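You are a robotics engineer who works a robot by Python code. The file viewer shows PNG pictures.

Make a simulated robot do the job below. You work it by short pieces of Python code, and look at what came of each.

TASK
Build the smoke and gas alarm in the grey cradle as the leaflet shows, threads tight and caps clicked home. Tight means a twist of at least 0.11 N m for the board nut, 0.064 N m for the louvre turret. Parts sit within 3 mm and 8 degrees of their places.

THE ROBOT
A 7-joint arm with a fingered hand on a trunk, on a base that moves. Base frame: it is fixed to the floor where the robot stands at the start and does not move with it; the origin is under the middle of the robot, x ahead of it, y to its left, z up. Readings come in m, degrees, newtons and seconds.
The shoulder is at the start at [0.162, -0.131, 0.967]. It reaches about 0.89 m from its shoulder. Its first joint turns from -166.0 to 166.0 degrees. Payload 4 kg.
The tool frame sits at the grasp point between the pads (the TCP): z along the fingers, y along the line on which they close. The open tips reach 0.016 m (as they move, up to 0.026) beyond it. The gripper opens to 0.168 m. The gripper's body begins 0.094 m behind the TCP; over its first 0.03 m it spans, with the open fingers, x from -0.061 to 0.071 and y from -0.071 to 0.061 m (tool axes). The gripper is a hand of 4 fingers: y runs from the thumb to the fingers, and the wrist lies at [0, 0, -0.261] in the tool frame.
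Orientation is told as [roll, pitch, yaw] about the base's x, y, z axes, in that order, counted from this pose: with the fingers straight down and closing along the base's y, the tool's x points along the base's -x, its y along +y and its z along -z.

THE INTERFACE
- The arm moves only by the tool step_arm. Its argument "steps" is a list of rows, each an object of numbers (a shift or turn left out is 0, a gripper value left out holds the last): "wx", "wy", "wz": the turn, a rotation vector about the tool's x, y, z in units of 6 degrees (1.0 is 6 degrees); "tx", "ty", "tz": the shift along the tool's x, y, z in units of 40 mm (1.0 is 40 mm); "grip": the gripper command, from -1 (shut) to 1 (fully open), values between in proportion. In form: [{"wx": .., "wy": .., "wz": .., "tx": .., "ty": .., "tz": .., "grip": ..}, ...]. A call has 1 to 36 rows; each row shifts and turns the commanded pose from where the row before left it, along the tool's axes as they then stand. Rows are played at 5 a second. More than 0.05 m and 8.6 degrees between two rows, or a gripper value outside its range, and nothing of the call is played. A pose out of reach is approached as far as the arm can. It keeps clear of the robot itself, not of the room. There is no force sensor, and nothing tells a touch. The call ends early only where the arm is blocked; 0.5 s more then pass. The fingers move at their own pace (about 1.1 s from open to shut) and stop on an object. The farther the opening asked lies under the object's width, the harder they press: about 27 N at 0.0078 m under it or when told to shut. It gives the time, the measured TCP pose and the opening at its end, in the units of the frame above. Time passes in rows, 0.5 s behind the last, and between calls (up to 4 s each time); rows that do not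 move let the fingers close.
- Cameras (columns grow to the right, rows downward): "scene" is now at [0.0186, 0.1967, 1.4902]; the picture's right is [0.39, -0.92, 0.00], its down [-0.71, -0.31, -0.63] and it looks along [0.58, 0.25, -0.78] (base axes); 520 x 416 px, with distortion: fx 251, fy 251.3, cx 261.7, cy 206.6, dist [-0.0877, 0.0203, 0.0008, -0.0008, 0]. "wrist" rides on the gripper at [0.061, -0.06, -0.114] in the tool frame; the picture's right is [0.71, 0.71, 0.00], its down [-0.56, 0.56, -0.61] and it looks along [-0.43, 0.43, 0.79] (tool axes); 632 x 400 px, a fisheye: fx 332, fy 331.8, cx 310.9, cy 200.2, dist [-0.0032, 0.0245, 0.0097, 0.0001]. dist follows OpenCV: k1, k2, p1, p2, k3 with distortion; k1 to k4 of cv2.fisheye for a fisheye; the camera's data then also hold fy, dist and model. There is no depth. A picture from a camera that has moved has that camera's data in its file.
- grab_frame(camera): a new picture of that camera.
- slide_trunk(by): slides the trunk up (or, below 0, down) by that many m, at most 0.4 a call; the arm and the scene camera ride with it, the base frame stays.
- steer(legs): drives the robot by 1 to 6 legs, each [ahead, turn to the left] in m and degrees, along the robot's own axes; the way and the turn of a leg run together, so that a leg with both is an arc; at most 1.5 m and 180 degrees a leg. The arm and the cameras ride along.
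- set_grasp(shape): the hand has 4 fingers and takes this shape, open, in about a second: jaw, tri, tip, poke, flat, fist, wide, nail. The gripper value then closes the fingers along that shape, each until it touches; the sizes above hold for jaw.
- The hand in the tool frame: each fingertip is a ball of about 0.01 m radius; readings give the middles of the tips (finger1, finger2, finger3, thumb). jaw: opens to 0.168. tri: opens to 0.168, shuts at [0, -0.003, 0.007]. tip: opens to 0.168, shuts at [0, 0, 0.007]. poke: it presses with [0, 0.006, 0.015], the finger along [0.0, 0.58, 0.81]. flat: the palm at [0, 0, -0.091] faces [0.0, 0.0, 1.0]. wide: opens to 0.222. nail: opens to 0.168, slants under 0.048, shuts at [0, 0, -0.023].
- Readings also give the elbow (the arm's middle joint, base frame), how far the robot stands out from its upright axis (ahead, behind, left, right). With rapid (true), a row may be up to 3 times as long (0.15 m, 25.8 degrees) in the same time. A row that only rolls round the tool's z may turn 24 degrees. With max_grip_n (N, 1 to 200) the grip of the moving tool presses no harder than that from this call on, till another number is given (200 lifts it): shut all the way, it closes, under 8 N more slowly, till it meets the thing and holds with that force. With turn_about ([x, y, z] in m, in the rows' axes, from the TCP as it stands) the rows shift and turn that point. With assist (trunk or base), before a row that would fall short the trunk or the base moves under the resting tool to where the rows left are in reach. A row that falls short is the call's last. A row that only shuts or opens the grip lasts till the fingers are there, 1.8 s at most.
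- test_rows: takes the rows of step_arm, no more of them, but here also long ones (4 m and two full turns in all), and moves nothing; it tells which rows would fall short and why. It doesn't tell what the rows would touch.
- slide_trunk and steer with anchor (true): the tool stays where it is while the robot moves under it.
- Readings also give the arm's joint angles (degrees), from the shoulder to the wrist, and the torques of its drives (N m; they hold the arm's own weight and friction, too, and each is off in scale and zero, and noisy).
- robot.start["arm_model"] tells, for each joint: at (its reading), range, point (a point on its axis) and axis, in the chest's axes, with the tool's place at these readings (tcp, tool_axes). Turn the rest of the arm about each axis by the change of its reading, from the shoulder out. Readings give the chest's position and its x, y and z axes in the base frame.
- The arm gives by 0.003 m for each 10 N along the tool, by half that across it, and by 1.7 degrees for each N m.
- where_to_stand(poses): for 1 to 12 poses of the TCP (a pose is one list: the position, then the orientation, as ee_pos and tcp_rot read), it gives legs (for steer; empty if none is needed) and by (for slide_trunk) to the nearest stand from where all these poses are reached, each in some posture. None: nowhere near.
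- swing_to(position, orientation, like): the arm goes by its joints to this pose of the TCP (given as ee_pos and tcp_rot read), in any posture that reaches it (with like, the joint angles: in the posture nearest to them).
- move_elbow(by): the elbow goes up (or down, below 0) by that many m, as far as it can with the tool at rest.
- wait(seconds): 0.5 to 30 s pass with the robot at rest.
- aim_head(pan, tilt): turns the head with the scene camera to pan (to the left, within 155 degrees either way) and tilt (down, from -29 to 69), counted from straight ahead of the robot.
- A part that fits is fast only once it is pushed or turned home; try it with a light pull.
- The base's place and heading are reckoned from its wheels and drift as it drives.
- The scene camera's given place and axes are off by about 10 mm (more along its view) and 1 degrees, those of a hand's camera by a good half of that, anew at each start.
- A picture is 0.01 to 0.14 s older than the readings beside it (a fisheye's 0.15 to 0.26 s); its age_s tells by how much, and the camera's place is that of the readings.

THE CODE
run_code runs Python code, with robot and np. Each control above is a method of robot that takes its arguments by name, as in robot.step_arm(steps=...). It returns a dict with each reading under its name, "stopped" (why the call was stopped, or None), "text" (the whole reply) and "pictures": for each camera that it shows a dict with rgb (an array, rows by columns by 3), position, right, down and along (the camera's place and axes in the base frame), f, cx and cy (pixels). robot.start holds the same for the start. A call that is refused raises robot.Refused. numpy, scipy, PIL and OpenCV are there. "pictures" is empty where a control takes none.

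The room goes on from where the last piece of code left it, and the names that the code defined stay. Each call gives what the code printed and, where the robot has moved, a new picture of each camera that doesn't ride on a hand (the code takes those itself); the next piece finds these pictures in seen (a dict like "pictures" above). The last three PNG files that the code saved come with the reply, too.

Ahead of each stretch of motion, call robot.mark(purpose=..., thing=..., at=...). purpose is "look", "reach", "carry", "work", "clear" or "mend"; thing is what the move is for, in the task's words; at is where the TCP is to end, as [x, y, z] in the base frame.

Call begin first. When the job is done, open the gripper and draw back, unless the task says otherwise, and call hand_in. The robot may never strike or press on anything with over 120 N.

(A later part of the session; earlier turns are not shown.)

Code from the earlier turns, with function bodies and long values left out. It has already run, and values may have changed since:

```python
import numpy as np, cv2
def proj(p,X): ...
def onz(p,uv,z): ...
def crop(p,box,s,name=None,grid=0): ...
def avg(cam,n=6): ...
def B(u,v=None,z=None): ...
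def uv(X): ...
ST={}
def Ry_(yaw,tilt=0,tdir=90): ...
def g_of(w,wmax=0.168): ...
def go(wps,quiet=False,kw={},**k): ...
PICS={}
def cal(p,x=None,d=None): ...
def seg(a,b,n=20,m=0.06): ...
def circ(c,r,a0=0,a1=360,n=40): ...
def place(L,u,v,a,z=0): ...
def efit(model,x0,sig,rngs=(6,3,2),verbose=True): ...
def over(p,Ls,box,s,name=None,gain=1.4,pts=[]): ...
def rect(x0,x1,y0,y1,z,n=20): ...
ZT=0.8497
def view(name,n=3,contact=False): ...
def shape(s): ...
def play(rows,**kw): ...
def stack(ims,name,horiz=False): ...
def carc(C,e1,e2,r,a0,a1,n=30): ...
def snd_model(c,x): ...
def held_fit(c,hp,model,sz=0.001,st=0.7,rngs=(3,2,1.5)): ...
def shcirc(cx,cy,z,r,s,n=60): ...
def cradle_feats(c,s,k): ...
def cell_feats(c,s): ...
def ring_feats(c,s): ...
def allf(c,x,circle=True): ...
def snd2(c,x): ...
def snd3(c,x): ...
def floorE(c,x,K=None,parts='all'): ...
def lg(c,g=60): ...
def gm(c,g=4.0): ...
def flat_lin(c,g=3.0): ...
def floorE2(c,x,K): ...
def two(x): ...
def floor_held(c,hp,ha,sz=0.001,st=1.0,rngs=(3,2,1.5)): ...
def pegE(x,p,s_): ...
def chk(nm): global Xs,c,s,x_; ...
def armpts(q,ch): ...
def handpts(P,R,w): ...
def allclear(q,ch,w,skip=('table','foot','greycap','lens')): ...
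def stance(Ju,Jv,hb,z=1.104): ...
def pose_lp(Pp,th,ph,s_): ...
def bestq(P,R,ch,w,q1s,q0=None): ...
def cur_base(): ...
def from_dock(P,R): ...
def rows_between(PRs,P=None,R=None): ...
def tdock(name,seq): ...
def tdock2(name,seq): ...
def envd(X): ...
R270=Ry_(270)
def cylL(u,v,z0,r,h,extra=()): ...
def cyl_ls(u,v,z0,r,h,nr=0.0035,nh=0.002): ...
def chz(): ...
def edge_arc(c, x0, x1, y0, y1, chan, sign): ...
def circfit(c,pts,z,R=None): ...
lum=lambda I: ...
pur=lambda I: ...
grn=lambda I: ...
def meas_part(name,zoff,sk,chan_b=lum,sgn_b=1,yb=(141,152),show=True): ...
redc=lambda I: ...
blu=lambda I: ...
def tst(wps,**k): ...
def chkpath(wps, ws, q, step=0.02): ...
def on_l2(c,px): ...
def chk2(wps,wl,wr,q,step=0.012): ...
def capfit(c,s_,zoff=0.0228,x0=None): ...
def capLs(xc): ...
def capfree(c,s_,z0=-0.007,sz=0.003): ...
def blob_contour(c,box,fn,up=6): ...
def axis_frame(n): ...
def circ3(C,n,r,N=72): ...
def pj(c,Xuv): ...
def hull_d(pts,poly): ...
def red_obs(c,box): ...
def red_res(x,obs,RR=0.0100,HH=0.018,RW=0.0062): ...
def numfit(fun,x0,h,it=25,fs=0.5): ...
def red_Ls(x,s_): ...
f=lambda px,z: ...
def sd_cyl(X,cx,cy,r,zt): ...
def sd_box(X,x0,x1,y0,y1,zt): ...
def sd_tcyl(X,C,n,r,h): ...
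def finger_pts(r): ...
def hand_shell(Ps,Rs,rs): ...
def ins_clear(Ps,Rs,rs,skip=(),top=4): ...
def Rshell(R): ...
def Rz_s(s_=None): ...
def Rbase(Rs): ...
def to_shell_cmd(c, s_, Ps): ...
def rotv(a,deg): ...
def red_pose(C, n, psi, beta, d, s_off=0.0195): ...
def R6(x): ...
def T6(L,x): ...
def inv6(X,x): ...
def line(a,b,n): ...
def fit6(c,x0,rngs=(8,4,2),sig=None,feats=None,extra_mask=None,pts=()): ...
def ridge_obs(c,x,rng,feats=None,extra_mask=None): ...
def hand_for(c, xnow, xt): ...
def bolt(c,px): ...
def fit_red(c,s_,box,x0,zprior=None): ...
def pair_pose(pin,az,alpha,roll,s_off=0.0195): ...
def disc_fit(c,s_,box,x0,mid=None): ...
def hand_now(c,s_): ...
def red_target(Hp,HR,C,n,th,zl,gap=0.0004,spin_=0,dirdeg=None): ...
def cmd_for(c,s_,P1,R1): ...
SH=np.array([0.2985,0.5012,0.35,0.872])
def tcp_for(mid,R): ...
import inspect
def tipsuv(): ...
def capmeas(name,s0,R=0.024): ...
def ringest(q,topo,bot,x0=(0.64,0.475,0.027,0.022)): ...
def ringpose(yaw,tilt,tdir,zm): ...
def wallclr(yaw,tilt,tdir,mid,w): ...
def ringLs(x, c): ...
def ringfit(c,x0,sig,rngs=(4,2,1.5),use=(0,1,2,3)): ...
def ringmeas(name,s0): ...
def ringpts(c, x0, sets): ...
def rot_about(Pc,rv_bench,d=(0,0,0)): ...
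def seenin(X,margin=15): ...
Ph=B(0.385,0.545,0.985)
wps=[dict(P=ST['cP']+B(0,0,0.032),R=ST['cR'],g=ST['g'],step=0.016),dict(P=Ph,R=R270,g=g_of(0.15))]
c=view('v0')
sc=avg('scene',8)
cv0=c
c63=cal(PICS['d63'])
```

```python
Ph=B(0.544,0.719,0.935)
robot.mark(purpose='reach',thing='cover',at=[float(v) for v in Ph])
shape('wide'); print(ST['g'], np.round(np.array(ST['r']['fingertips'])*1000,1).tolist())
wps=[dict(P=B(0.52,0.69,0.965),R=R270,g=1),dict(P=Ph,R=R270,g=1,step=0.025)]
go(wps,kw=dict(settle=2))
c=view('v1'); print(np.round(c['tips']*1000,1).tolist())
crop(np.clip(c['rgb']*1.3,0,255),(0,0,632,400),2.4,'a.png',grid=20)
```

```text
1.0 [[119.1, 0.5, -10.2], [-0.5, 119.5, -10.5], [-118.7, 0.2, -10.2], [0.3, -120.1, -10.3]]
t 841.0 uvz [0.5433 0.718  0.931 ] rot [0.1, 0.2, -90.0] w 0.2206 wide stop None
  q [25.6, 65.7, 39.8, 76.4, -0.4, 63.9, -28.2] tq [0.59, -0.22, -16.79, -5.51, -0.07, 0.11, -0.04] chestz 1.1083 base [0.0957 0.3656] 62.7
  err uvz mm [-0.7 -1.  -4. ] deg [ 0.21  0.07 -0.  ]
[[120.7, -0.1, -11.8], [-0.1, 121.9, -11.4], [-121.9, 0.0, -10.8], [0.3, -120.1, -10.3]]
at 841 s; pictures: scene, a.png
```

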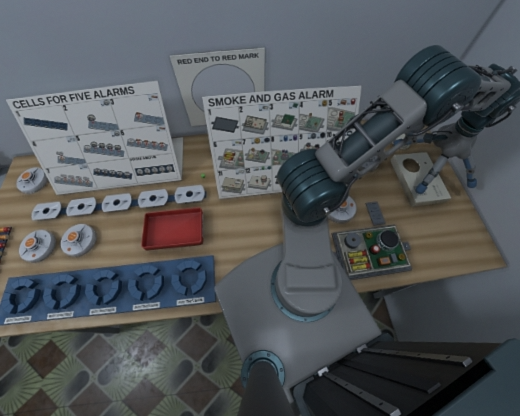

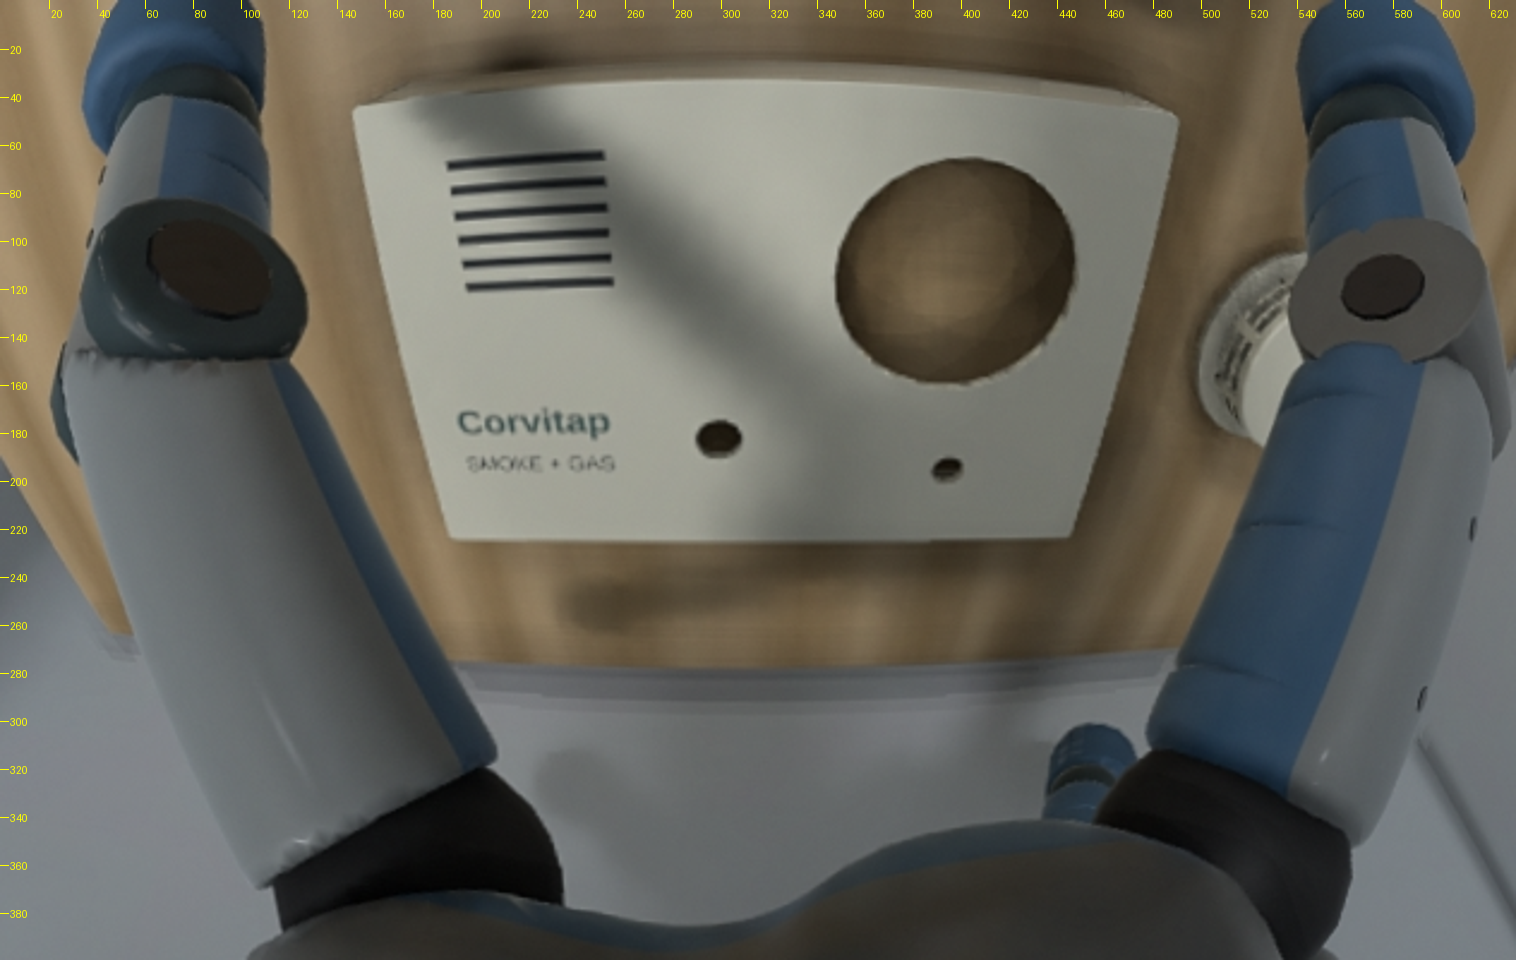

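```python
cv1=c
def covLs(x):
    cu,cv_,ang,h,a,b,hx,hy,hr=x[:9]
    L=rect(-a,a,-b,b,0,24)+[circ([hx,hy,0],hr,0,360,40)]
    return [place(np.array(l),cu,cv_,ang,ZT+h) for l in L]
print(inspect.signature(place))
for h in (0.03,0.034):
    A=uv(onz(cv1,np.array([(146.5,44),(491,47.5),(445,223),(186.5,223.5)]),ZT+h)); print(h,np.round(A[:,:2],4).tolist(),np.linalg.norm(A-np.roll(A,1,0),axis=1))
    print(uv(onz(cv1,np.array([(397,112),(298.7,182),(393.7,195)]),ZT+h)))
x0=[0.544,0.719,90,0.031,0.093,0.062,0.046,0.0175,0.026]
xc=efit(lambda x:[(q,L,{}) for q in (cv1,) for L in covLs(x)],x0,[.003,.003,1,0,.003,.003,.003,.003,.002],rngs=(8,4,2))
xc=efit(lambda x:[(q,L,{}) for q in (cv1,c63,cv0) for L in covLs(x)],xc,[.003,.003,1,0.004,.003,.003,.003,.003,.002],rngs=(4,3,2))
over(cv1,covLs(xc),(130,10,510,240),4,'a.png')
over(c63,covLs(xc),(0,0,230,180),4,'b.png')
```

```text
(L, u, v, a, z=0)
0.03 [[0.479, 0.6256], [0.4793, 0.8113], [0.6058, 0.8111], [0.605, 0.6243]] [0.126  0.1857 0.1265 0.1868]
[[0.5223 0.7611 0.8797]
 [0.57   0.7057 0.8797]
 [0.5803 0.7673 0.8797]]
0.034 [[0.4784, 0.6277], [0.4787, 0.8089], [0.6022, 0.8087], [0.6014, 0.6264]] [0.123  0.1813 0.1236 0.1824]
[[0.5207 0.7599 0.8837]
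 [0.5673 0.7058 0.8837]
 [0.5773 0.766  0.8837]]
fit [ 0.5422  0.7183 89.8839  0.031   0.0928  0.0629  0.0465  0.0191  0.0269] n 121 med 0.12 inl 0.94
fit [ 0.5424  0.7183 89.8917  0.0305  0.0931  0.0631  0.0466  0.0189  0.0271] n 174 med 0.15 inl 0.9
at 841 s; pictures: a.png, b.png
```

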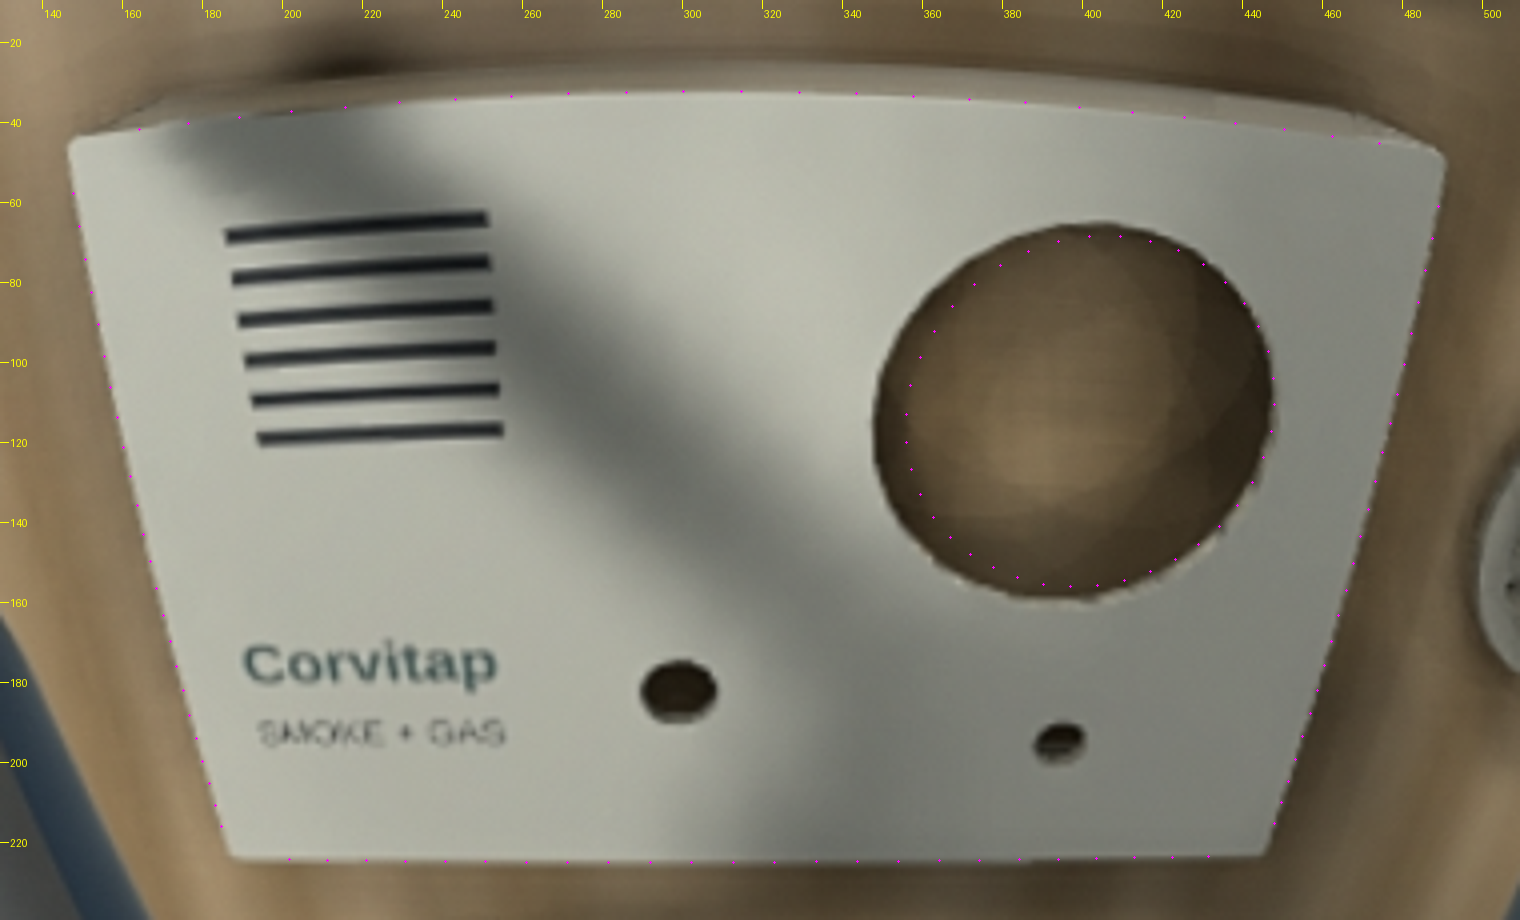

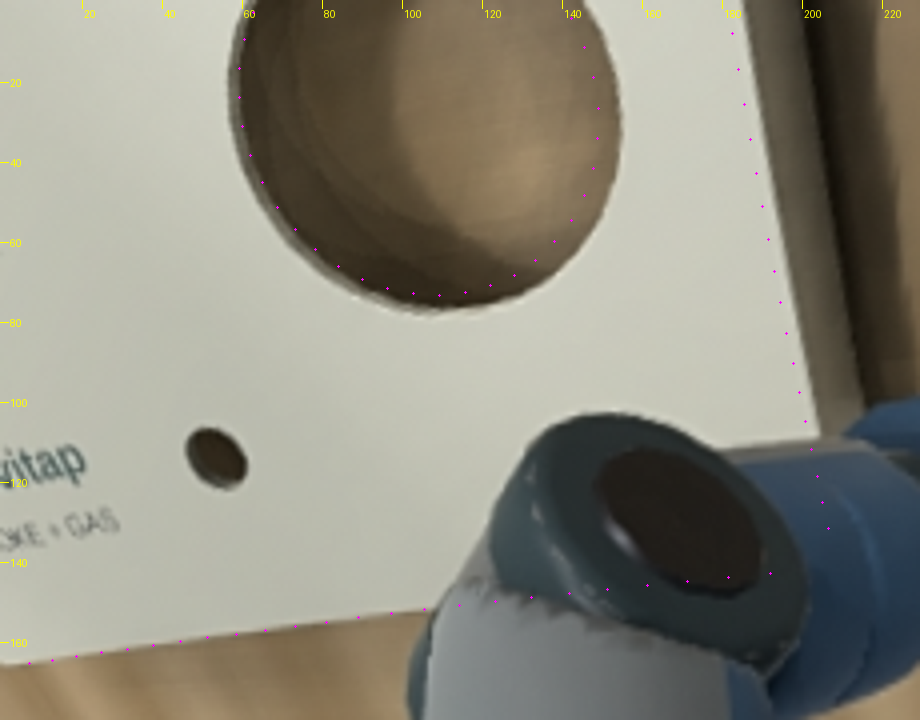

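```python
x0=xc.copy();x0[6:9]=[0.044,0.019,0.0295]
xc=efit(lambda x:[(cv1,L,{}) for L in covLs(x)],x0,[.003,.003,1,0,.003,.003,.003,.003,.002],rngs=(4,2,1.5))
def incov(X,x): return place(np.array(X)-[x[0],x[1],0],0,0,-x[2])
for nm,pts in (('btn',[(289.3,182),(308.5,182),(299,174.2),(299,190)]),('lens',[(387.7,196),(400.5,194),(395,190),(393,200.5)])):
    A=incov(uv(onz(cv1,np.array(pts),ZT+xc[3])),xc); print(nm,A.mean(0),np.linalg.norm(A[0]-A[1]),np.linalg.norm(A[2]-A[3]))
chp=uv(ST['r']['chest position']); hd=np.radians(62.7+45); ah=np.array([np.cos(hd),np.sin(hd),0]); rt=np.array([np.sin(hd),-np.cos(hd),0])
def inch(X): return np.round(np.c_[(X-chp)@ah,(X-chp)@rt,X[:,2]],3)
q=cal(PICS['d37']); print('low edge',inch(uv(onz(q,np.array([(494,5),(499,115)]),0.863))))
q=cal(PICS['d56']); print('low edge',inch(uv(onz(q,np.array([(195,3),(150,75),(110,158),(60,283)]),0.863))))
for z in (0.92,0.935,0.95): print(z,inch(uv(onz(sc,np.array([(324,238),(352,283),(380,332),(214,287),(240,355)]),z))))
for w in (0.102,0.109): print(inch(np.array([[0.2985-w*0.7071,0.5012-w*0.7071,0.885],[0.2985-w*0.7071,0.5012+w*0.7071,0.885]])))
print(inch(np.array([[0.2985-0.093,0.5012-0.063,0.885]])))
```

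```text
fit [ 0.5424  0.7184 89.8826  0.0305  0.0931  0.0631  0.0442  0.0185  0.0292] n 136 med 0.13 inl 0.98
btn [-0.0125 -0.0274  0.8802] 0.01186988835612126 0.0118790988249988
lens [ 0.0492 -0.0375  0.8802] 0.008619519876220822 0.008563296272198184
low edge [[0.057 0.1   0.863]
 [0.123 0.101 0.863]]
low edge [[ 0.128  0.104  0.863]
 [ 0.074  0.105  0.863]
 [ 0.012  0.106  0.863]
 [-0.107  0.103  0.863]]
0.92 [[ 0.148  0.115  0.92 ]
 [ 0.018  0.117  0.92 ]
 [-0.103  0.114  0.92 ]
 [ 0.152 -0.191  0.92 ]
 [-0.009 -0.19   0.92 ]]
0.935 [[ 0.145  0.109  0.935]
 [ 0.018  0.111  0.935]
 [-0.101  0.108  0.935]
 [ 0.148 -0.189  0.935]
 [-0.008 -0.189  0.935]]
0.95 [[ 0.141  0.103  0.95 ]
 [ 0.018  0.105  0.95 ]
 [-0.098  0.102  0.95 ]
 [ 0.144 -0.188  0.95 ]
 [-0.008 -0.187  0.95 ]]
[[0.022 0.149 0.885]
 [0.16  0.193 0.885]]
[[0.019 0.143 0.885]
 [0.166 0.19  0.885]]
[[0.037 0.132 0.885]]
at 841 s; pictures: none, as the robot has not moved
```

```python
e=uv(ST['P']-ST['cP']); print(e)
d=np.array([xc[0],xc[1],ZT+0.0215])-uv(cv1['tP']); print(d)
P=ST['cP']+B(d)
robot.mark(purpose='reach',thing='cover',at=[float(v) for v in P])
go([dict(P=P,R=Ry_(269.9),g=g_of(0.206,0.222),step=0.018)],kw=dict(settle=2))
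c=view('v2'); print(np.round(c['tips']*1000,1).tolist())
xc2=efit(lambda x:[(c,L,{}) for L in covLs(x)],xc,[.003,.003,1,0.004,0,0,0,0,0],rngs=(8,4,2))
T=uv(c['tP']+c['tips']@c['tR'].T);print(incov(T,xc2), T[:,2]-ZT)
over(c,covLs(xc2),(0,0,632,400),2.4,'a.png')
```

```text
[-0.0007 -0.001  -0.004 ]
[-0.0006  0.0002 -0.0608]
t 842.9 uvz [0.5441 0.7191 0.8714] rot [0.1, 0.2, -90.0] w 0.2067 wide stop None
  q [25.2, 66.1, 46.0, 78.5, -0.3, 55.5, -28.3] tq [-0.02, -0.18, -18.11, -5.16, 0.11, 0.07, -0.03] chestz 1.1083 base [0.0957 0.3656] 62.7
  err uvz mm [ 0.7 -0.1 -2.8] deg [0.21 0.07 0.1 ]
[[112.7, 0.3, -6.2], [-0.5, 111.8, -6.0], [-112.8, 0.2, -6.3], [0.0, -112.5, -6.0]]
fit [ 0.5426  0.7184 89.7628  0.0305  0.0931  0.0631  0.0442  0.0185  0.0292] n 85 med 0.32 inl 0.8
[[ 0.0801  0.0787  0.8779]
 [ 0.0797 -0.0802  0.8776]
 [-0.0787 -0.0815  0.8773]
 [-0.0794  0.078   0.8771]] [0.0282 0.0279 0.0276 0.0274]
at 843 s; pictures: scene, a.png
```

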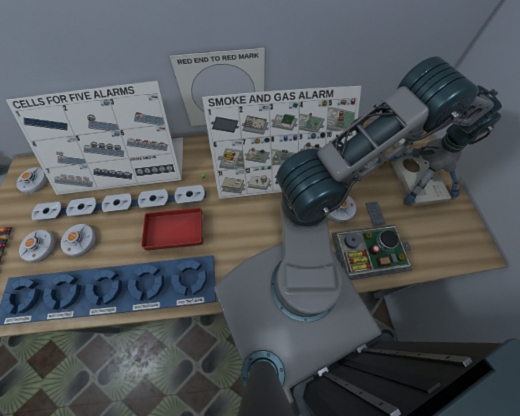

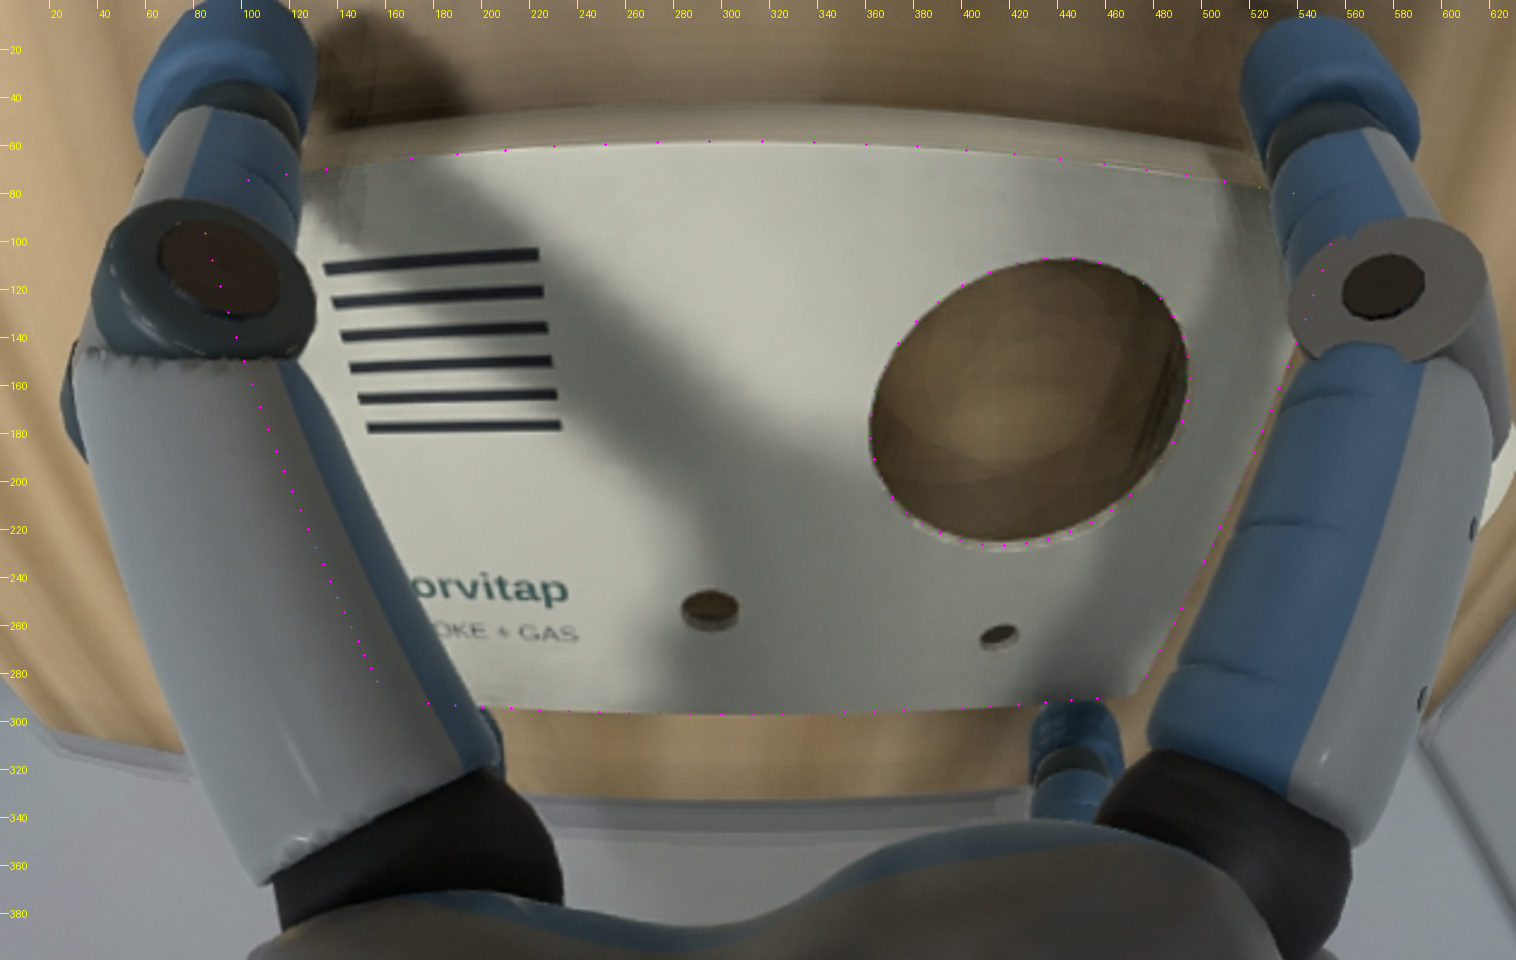

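```python
go([dict(P=ST['cP']+B(-0.0012,0,-0.001),R=ST['cR'],g=ST['g'])],quiet=True)
r=play([dict(grip=-1)]*3,max_grip_n=15); ST['g']=-1
c=view('v3'); print(np.round(c['tips']*1000,1).tolist())
xc3=efit(lambda x:[(c,L,{}) for L in covLs(x)],xc2,[.003,.003,1,0.004,0,0,0,0,0],rngs=(6,3,2))
T=uv(c['tP']+c['tips']@c['tR'].T);print(incov(T,xc3), T[:,2]-ZT)
over(c,covLs(xc3),(0,0,632,400),2.4,'a.png')
```

```text
err uvz mm [ 0.3  0.2 -0.5] deg [0.21 0.07 0.1 ]
t 845.2 q7 -28.1 P [0.5432 0.7194 0.8736] err [1.  0.2 0.4] tq [0.5, -0.08, -15.23, -4.21, 0.08, -0.07, -0.05] tips [[100, 0, 2], [0, 103, 1], [-102, 1, 1], [0, -101, 1]]
[[100.3, -0.4, 2.4], [0.3, 102.8, 1.3], [-102.1, 1.0, 0.8], [-0.3, -101.4, 1.0]]
fit [ 0.5422  0.7193 89.7825  0.0304  0.0931  0.0631  0.0442  0.0185  0.0292] n 72 med 0.32 inl 0.76
[[ 0.0708  0.0715  0.8714]
 [ 0.0735 -0.0722  0.8726]
 [-0.0709 -0.0731  0.8728]
 [-0.0718  0.0713  0.8725]] [0.0217 0.0229 0.0231 0.0228]
at 845 s; pictures: scene, a.png
```

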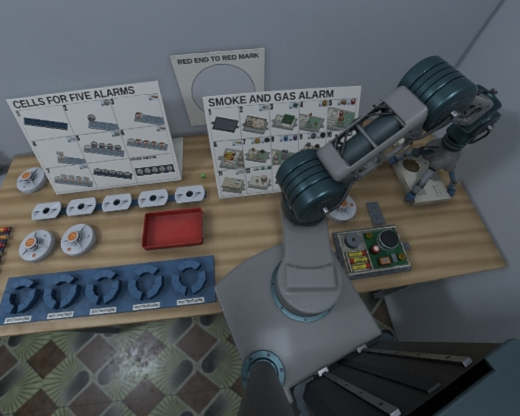

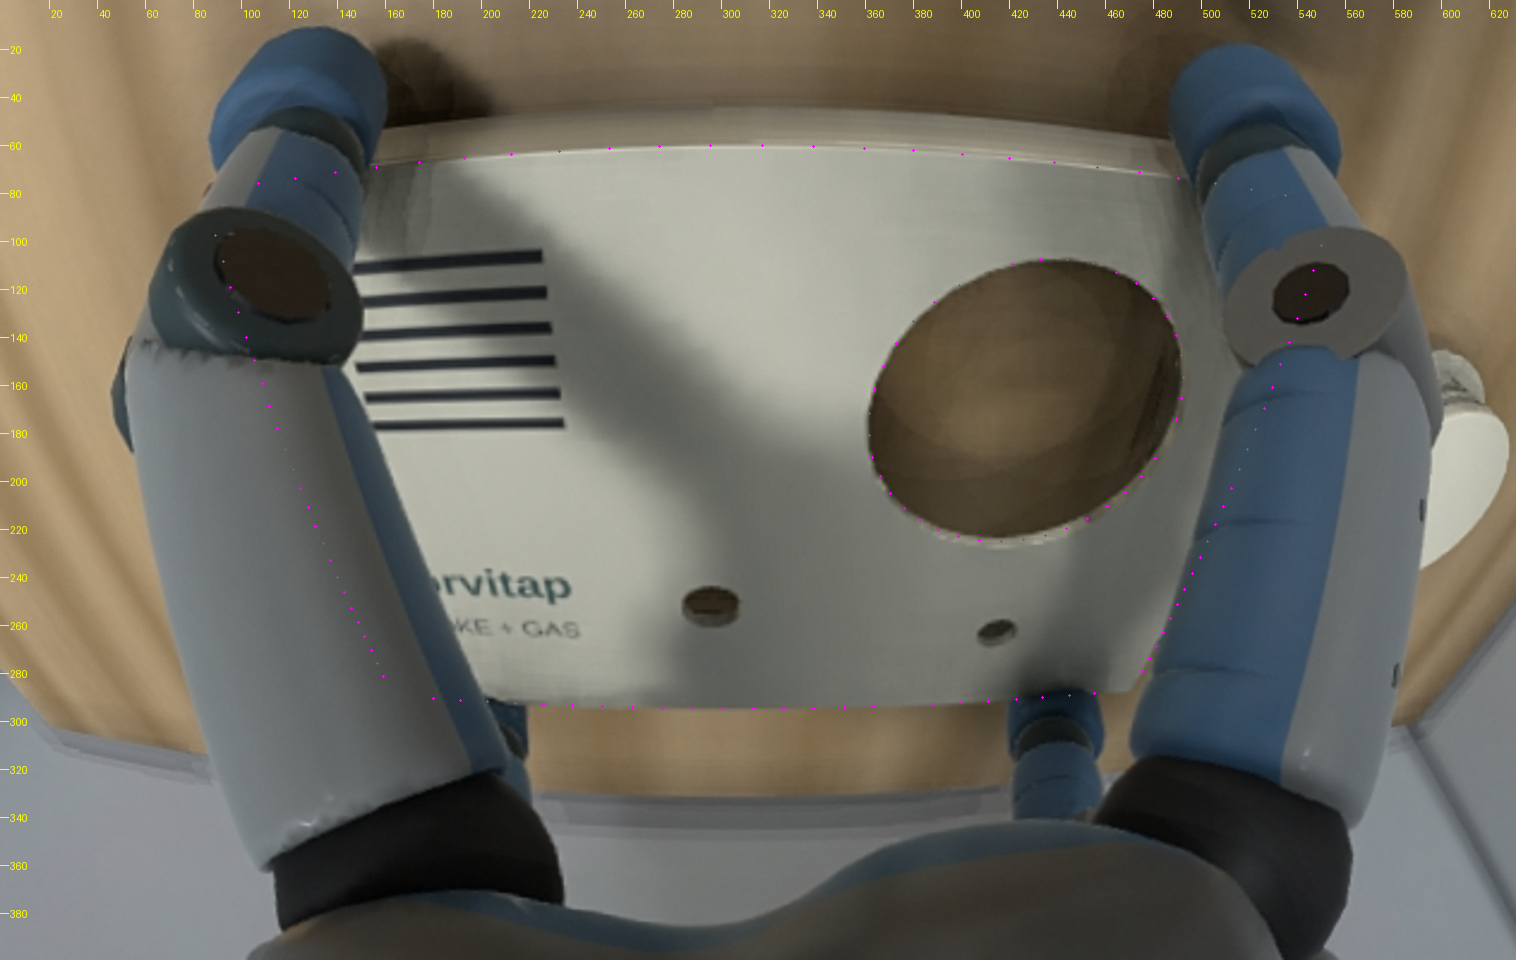

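```python
cv3=c
P=ST['cP']+B(0,0,0.02)
robot.mark(purpose='carry',thing='cover',at=[float(v) for v in B(SH[0],SH[1],0.93)])
go([dict(P=P,R=ST['cR'],g=-1,step=0.008)],kw=dict(settle=1),quiet=True)
c=view('v4'); print(np.round(c['tips']*1000,1).tolist())
def covL6(x):
    # x: u,v,ang,ztop,tiltu,tiltv
    L=rect(-0.0931,0.0931,-0.0631,0.0631,0,24)+[circ([0.0442,0.0185,0],0.0295,a0,a0+120,16) for a0 in (30,)]
    out=[]
    for l in L:
        Y=place(np.array(l),0,0,x[2]); Y[:,2]=-(Y[:,0]*x[4]+Y[:,1]*x[5]); out.append(Y+[x[0],x[1],x[3]])
    return out
def covfit(c,x0,sig=(.003,.003,1,.004,.02,.02),rngs=(6,3,1.5)): return efit(lambda x:[(c,L,{}) for L in covL6(x)],x0,sig,rngs)
y3=covfit(cv3,[xc3[0],xc3[1],xc3[2],ZT+0.0305,0,0])
d=uv(c['tP']-cv3['tP']);print(d)
y=covfit(c,y3+np.array([d[0],d[1],0,d[2],0,0]))
over(c,covL6(y),(0,0,632,400),2.4,'a.png')
```

```text
err uvz mm [ 0.8  1.4 -2.8] deg [0.21 0.07 0.1 ]
[[100.3, -0.4, 2.4], [0.2, 102.2, 0.8], [-102.1, 1.0, 0.8], [-0.3, -101.4, 1.0]]
fit [ 0.5423  0.7195 89.4304  0.8802 -0.0001  0.0057] n 46 med 0.2 inl 1.0
[-0.0002  0.0001  0.0168]
fit [ 0.5418  0.7195 89.6689  0.8969  0.0035 -0.0005] n 47 med 0.11 inl 0.87
at 846 s; pictures: scene, a.png
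```

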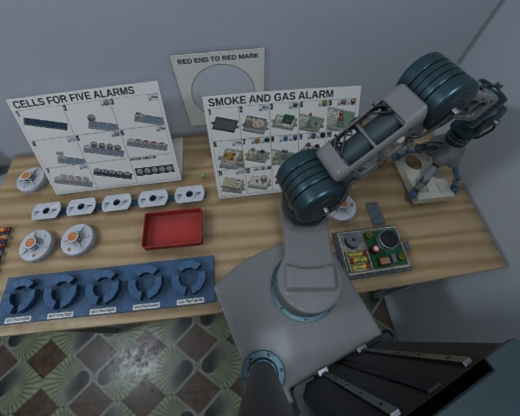

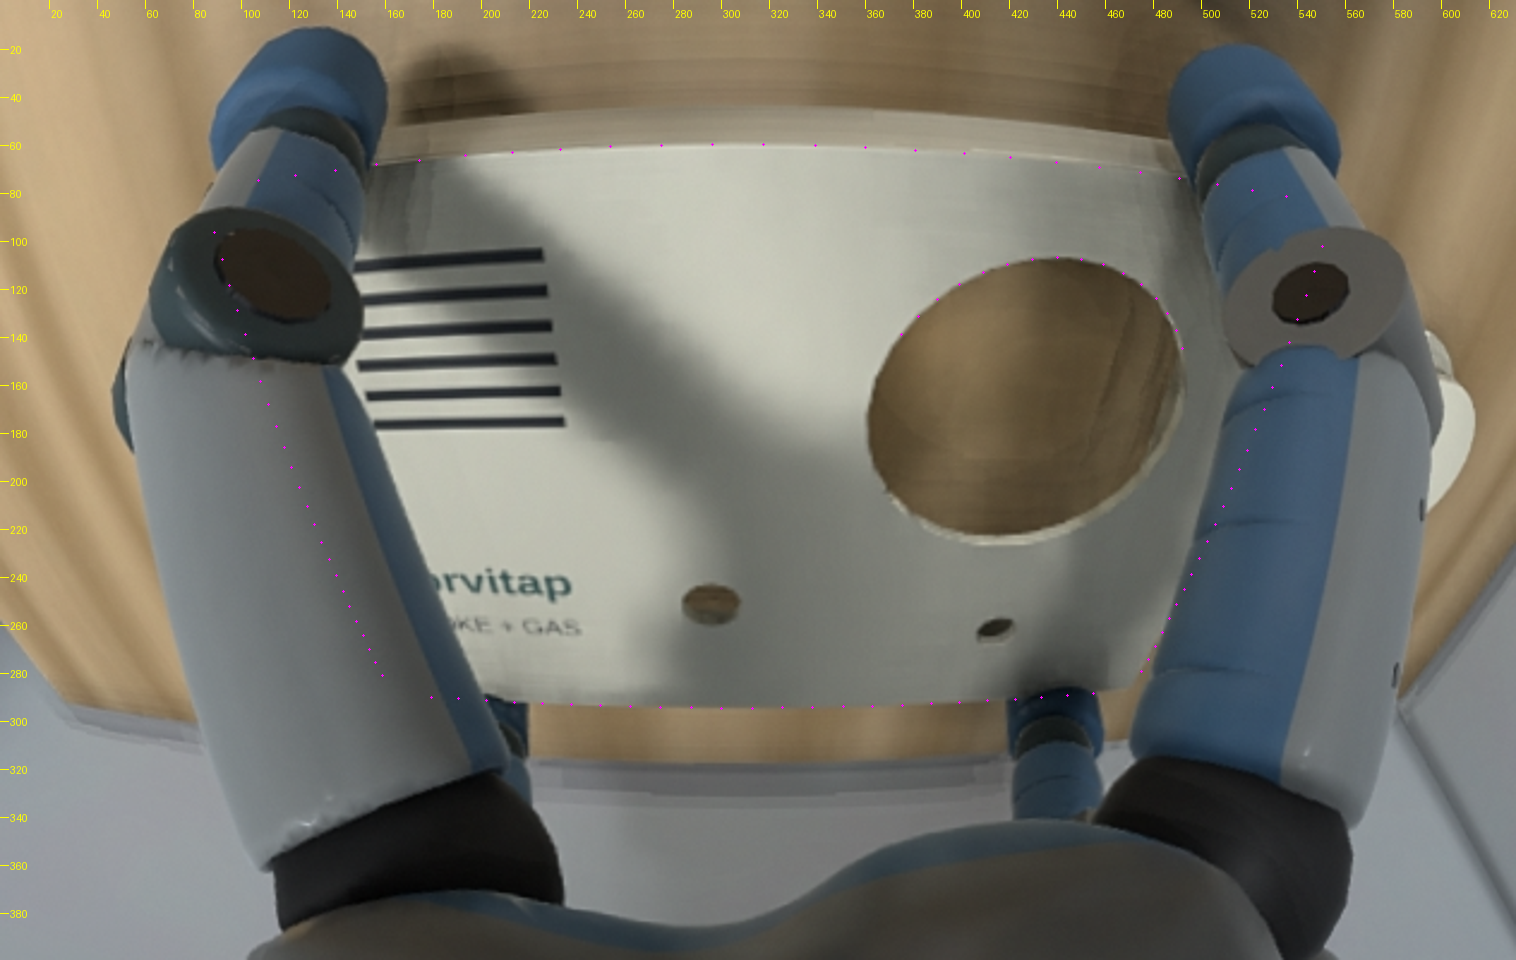

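```python
cv4=c;y4=y.copy()
cb=c['tR'].T@(B(y[0],y[1],y[3])-c['tP']); print(cb)
Rp=Ry_(180.5)
Ph=B(SH[0],SH[1],0.872+0.020+0.0305+0.002)-Rp@cb
wps=[dict(P=B(0.535,0.71,0.95),R=ST['cR'],g=-1,step=0.025),dict(P=B(0.325,0.52,0.952),R=Rp,g=-1,step=0.03,astep=6),dict(P=Ph,R=Rp,g=-1,step=0.015)]
tst(wps)
robot.mark(purpose='carry',thing='cover',at=[float(v) for v in Ph])
go(wps,kw=dict(settle=2))
c=view('v5'); print(np.round(c['tips']*1000,1).tolist())
Xt=uv(c['tP']+c['tR']@cb); print(Xt)
y=covfit(c,[Xt[0],Xt[1],0.3,Xt[2],0,0])
crop(np.clip(c['rgb']*1.3,0,255),(0,0,632,400),2.4,'a.png',grid=20)
```

```text
[-0.0001 -0.0004 -0.0065]
t 851.8 uvz [0.2992 0.5018 0.9151] rot [-0.2, -0.5, -179.3] w 0.1918 wide stop None
  q [6.7, 118.3, 3.9, 134.2, 0.3, 42.2, 27.0] tq [0.26, -0.15, -8.62, -4.65, 0.04, 0.07, -0.01] chestz 1.1067 base [0.0957 0.3656] 62.7
  err uvz mm [ 0.3  0.8 -2.9] deg [-0.22  0.49  0.2 ]
[[100.3, -0.4, 2.4], [0.2, 102.2, 0.8], [-101.2, -0.2, 1.7], [-0.7, -101.3, 1.1]]
[0.298  0.502  0.9238]
fit [ 0.2983  0.5019  0.1283  0.923   0.0062 -0.0036] n 44 med 0.1 inl 0.98
at 852 s; pictures: scene, a.png
```

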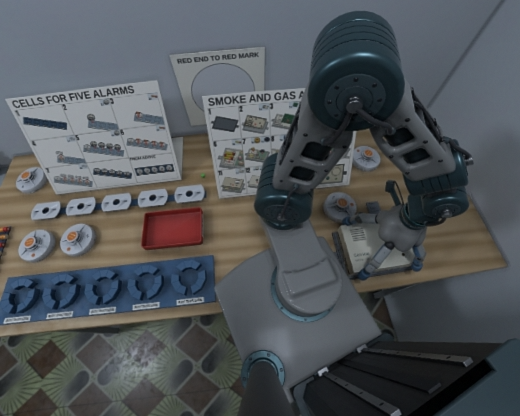

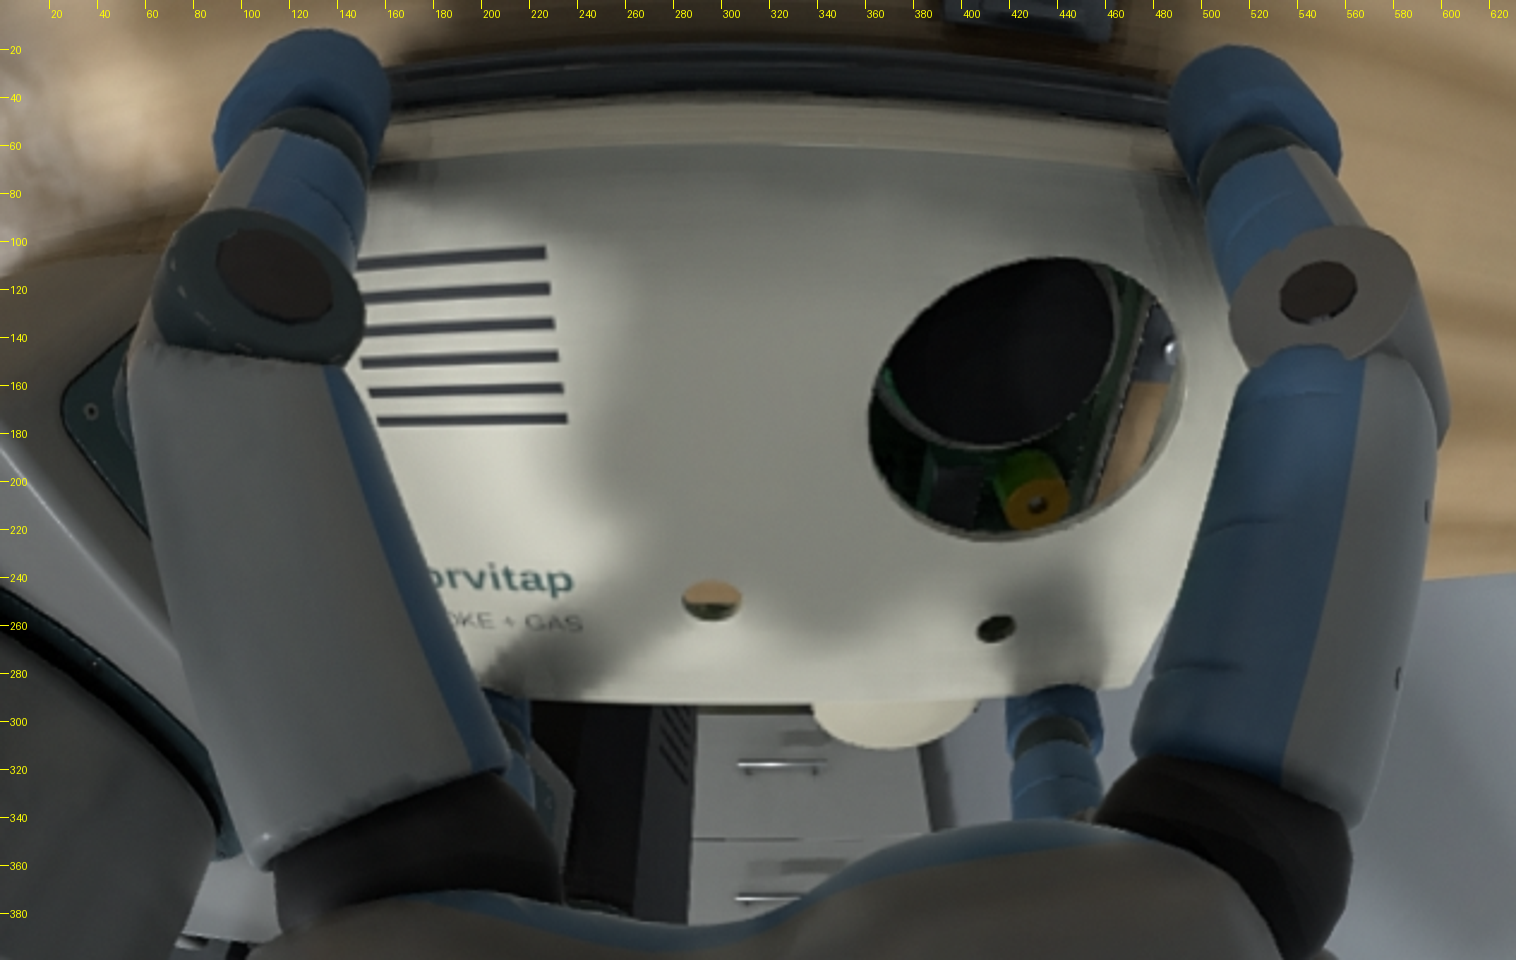

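```python
c=view('v5',8)
s=np.array(SH)
def shLs(s):
    return [shcirc(0.0457,0.0175,0.0235,0.024,s),shcirc(0.069,-0.034,0.009,0.0095,s)]+[place(np.array(l),*s) for l in rect(-0.09,0.09,-0.06,0.06,0,30)+rect(-0.0965,0.0965,-0.067,0.067,-0.0075,30)+rect(-0.0965,0.0965,-0.067,0.067,-0.022,30)]
def covbot(y): 
    return [l-[0,0,0.0305] for l in covL6(y)[:4]]
im1=over(c,shLs(s)+covbot(y),(150,0,500,80),4.4,None,gain=2.6)
im2=crop(np.clip(c['rgb']*3.2,0,255),(150,0,500,80),4.4)
stack([im1,im2],'a.png')
im1=over(c,shLs(s),(350,95,505,235),5,None,gain=4)
im2=crop(np.clip(c['rgb']*4,0,255),(350,95,505,235),5)
stack([im1,im2],'b.png',horiz=True)
```

```text
at 852 s; pictures: a.png, b.png
```

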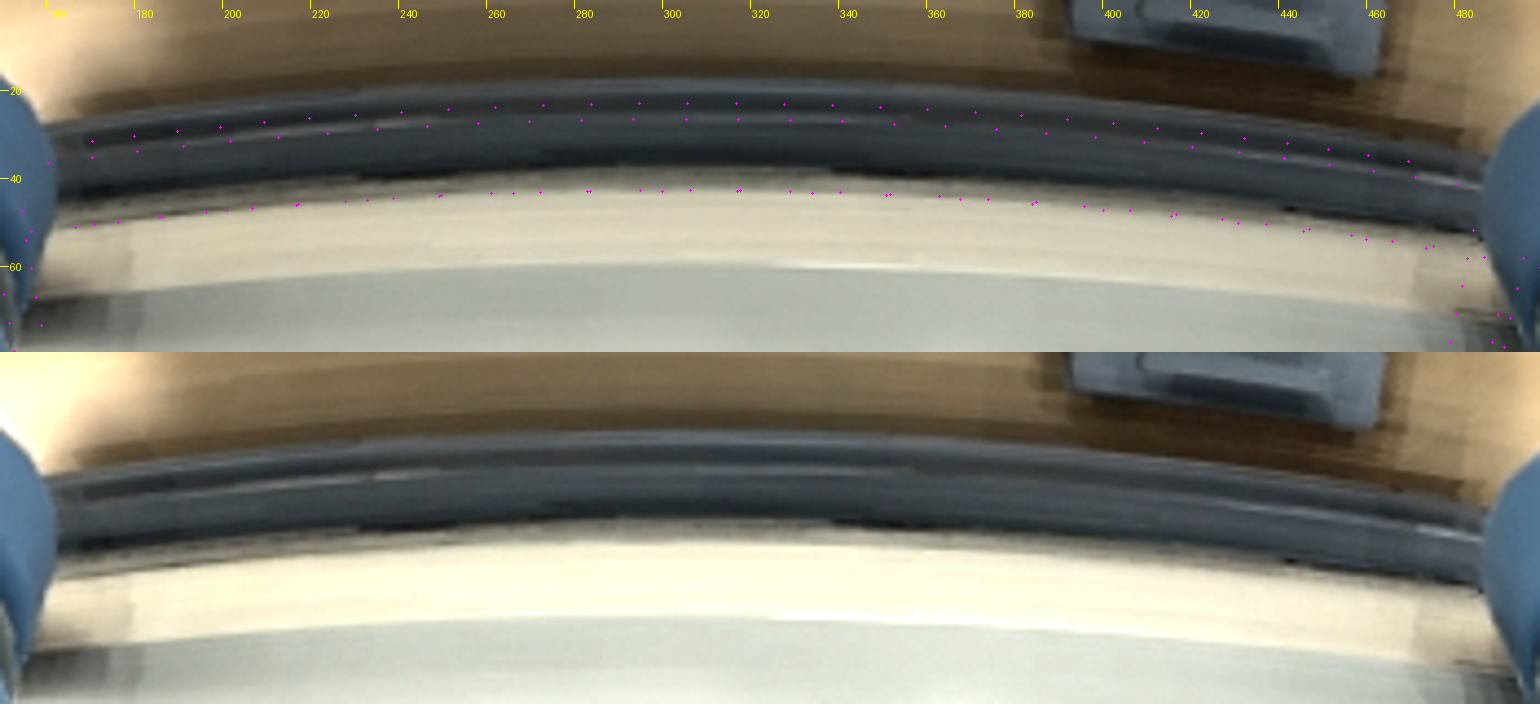

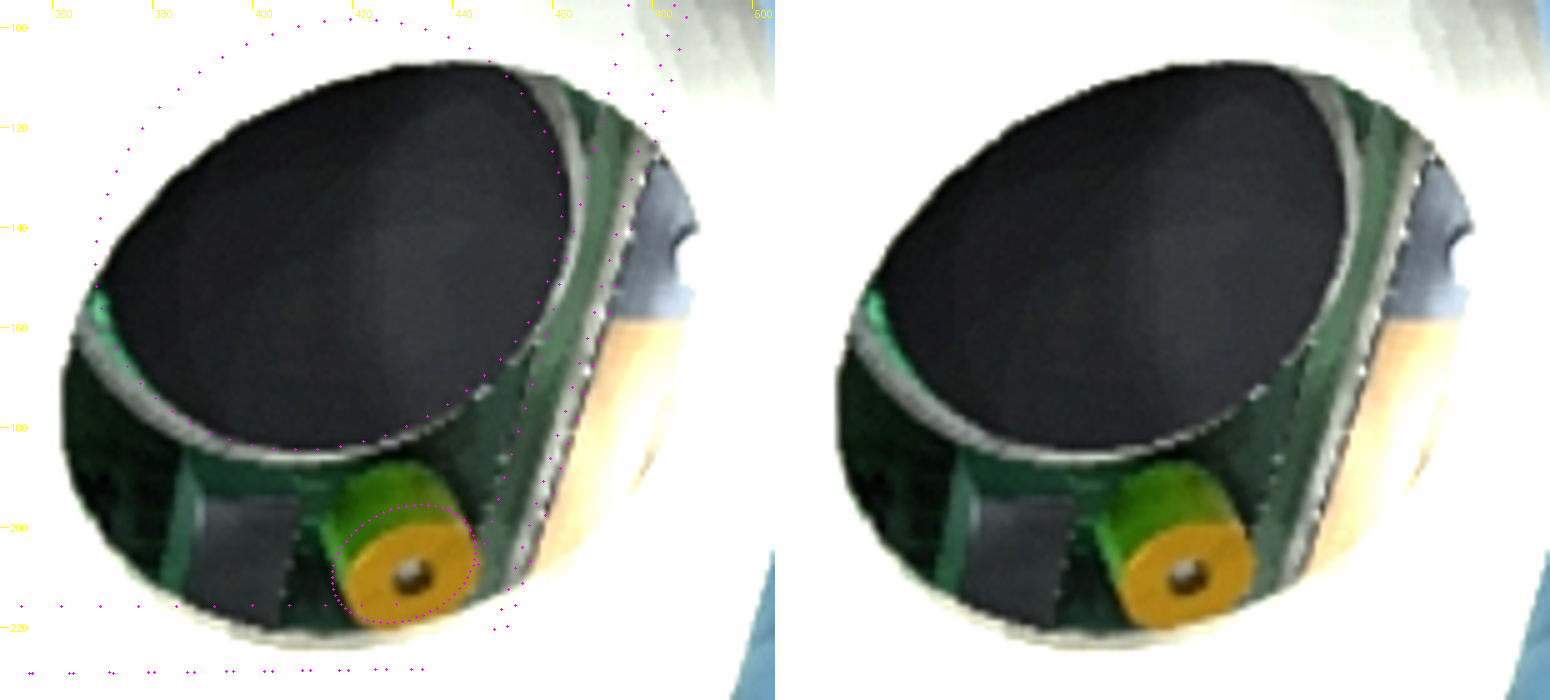

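```python
def holemask(c,y,extra=None):
    m=np.zeros((400,632),np.uint8)
    Y=place(np.array(circ([0.0442,0.0185,0],0.0275,0,360,60)),y[0],y[1],y[2],y[3]-0.001)
    cv2.fillPoly(m,[np.round(proj(c,B(Y))).astype(np.int32)],255)
    m[:60,165:480]=255
    q=dict(c);q['mask']=m;return q
def shfit(c,y,s0):
    q=holemask(c,y)
    def mod(s):
        return [(q,shcirc(0.0457,0.0175,0.0235,0.024,s),{}),(q,place(np.array(seg((0.09,-0.05,0),(0.09,0.02,0),30)),*s),{})]
    return efit(mod,s0,[.002,.002,0.3,0.0005],rngs=(3,2,1.5))
s=shfit(c,y,SH)
q=holemask(c,y)
x1=efit(lambda s:[(q,shcirc(0.0457,0.0175,0.0235,0.024,s),{})],SH,[.002,.002,0,0.0005],rngs=(3,2,1.5))
# back edges: profile along image columns
from scipy.ndimage import map_coordinates
g=c['rgb'].astype(float).mean(2)
for xs in (-0.06,-0.03,0,0.03,0.06):
    ys=np.arange(0.052,0.074,0.0005); px=proj(c,B(np.c_[np.full(len(ys),SH[0]+xs),SH[1]+ys,np.full(len(ys),0.8645)]))
    print(xs,np.round(map_coordinates(g,[px[:,1],px[:,0]],order=1)).astype(int).tolist())
print(np.round(ys*1000,1).tolist())
print(uv(onz(c,np.array([(479,128),(471.5,156),(463.5,182),(455,208)]),0.872))-[SH[0],SH[1],0])
```

```text
fit [0.2996 0.5007 1.4295 0.873 ] n 62 med 0.3 inl 0.9
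fit [0.2991 0.5016 0.35   0.8728] n 31 med 0.17 inl 1.0
-0.06 [74, 75, 76, 77, 77, 76, 76, 76, 77, 74, 73, 69, 59, 44, 38, 38, 34, 28, 25, 17, 14, 14, 15, 18, 21, 22, 22, 22, 22, 25, 30, 26, 18, 14, 16, 20, 26, 31, 27, 25, 22, 20, 21, 21]
-0.03 [80, 81, 81, 80, 79, 79, 79, 79, 78, 75, 75, 74, 69, 60, 50, 44, 40, 32, 20, 13, 14, 15, 17, 19, 20, 21, 23, 23, 24, 23, 23, 22, 19, 18, 17, 21, 26, 27, 27, 25, 22, 20, 19, 20]
0 [78, 79, 80, 80, 79, 78, 78, 78, 78, 77, 75, 76, 76, 62, 52, 45, 38, 31, 32, 22, 14, 12, 13, 15, 17, 19, 21, 22, 20, 23, 29, 27, 20, 16, 17, 19, 23, 35, 30, 29, 22, 19, 19, 19]
0.03 [79, 77, 78, 79, 79, 78, 77, 76, 76, 77, 76, 74, 72, 68, 53, 48, 41, 34, 26, 17, 14, 15, 19, 21, 21, 22, 24, 24, 24, 23, 24, 25, 20, 19, 18, 20, 24, 27, 29, 28, 22, 18, 17, 18]
0.06 [74, 74, 73, 75, 76, 76, 76, 75, 75, 75, 74, 72, 70, 65, 54, 45, 40, 33, 27, 25, 20, 17, 18, 20, 22, 23, 24, 23, 22, 22, 30, 30, 22, 18, 17, 18, 21, 24, 24, 22, 22, 11, 11, 11]
[52.0, 52.5, 53.0, 53.5, 54.0, 54.5, 55.0, 55.5, 56.0, 56.5, 57.0, 57.5, 58.0, 58.5, 59.0, 59.5, 60.0, 60.5, 61.0, 61.5, 62.0, 62.5, 63.0, 63.5, 64.0, 64.5, 65.0, 65.5, 66.0, 66.5, 67.0, 67.5, 68.0, 68.5, 69.0, 69.5, 70.0, 70.5, 71.0, 71.5, 72.0, 72.5, 73.0, 73.5]
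[[ 0.0917  0.0187  0.872 ]
 [ 0.092  -0.0004  0.872 ]
 [ 0.092  -0.0197  0.872 ]
 [ 0.0921 -0.0411  0.872 ]]
at 852 s; pictures: none, as the robot has not moved
```

```python
cv5=c;y5=y.copy()
P2,R2=rot_about([y[0],y[1],y[3]-0.03],[0,-0.35,0.1],(0.0011,0,-0.0175))
go([dict(P=P2,R=R2,g=-1,step=0.008)],kw=dict(settle=2),quiet=True)
t0=np.array(ST['r']['joint torques'])
def covmeas(name,y0,s0):
    c=view(name,6); print(np.round(c['tips']*1000,1).tolist())
    Xt=uv(c['tP']+c['tR']@cb); print('pred',Xt)
    y=covfit(c,[Xt[0],Xt[1],y0[2],Xt[2],0,0])
    q=holemask(c,y)
    s=efit(lambda s:[(q,shcirc(0.0457,0.0175,0.0235,0.024,s),{})],s0,[.002,.002,0,0.0007],rngs=(4,2,1.5))
    print('cover bottom - shell',np.round(np.array([y[0]-0.0305*y[4]-s[0],y[1]-0.0305*y[5]-s[1],y[3]-0.0305-s[3]])*1000,1))
    im1=over(c,shLs(s)+covbot(y),(150,0,500,80),4.4,None,gain=2.6); im2=crop(np.clip(c['rgb']*3.2,0,255),(150,0,500,80),4.4)
    im3=stack([over(c,shLs(s),(350,95,505,235),5,None,gain=4),crop(np.clip(c['rgb']*4,0,255),(350,95,505,235),5)],'b.png',horiz=True)
    stack([im1,im2],'a.png')
    return c,y,s
c,y,s=covmeas('v6',y,[0.2991,0.5016,0.3,0.8725])
```

```text
err uvz mm [-2.6  2.9 -4.1] deg [0.14 0.35 0.1 ]
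[[100.3, -0.4, 2.4], [0.2, 102.2, 0.8], [-101.2, -0.2, 1.7], [-0.5, -101.1, 1.7]]
pred [0.298  0.5034 0.9035]
fit [ 0.2983  0.5032  0.2607  0.9025  0.0017 -0.0053] n 44 med 0.09 inl 1.0
fit [0.2986 0.5017 0.3    0.8709] n 58 med 0.27 inl 0.91
cover bottom - shell [-0.4  1.7  1. ]
at 854 s; pictures: scene, b.png, a.png
```

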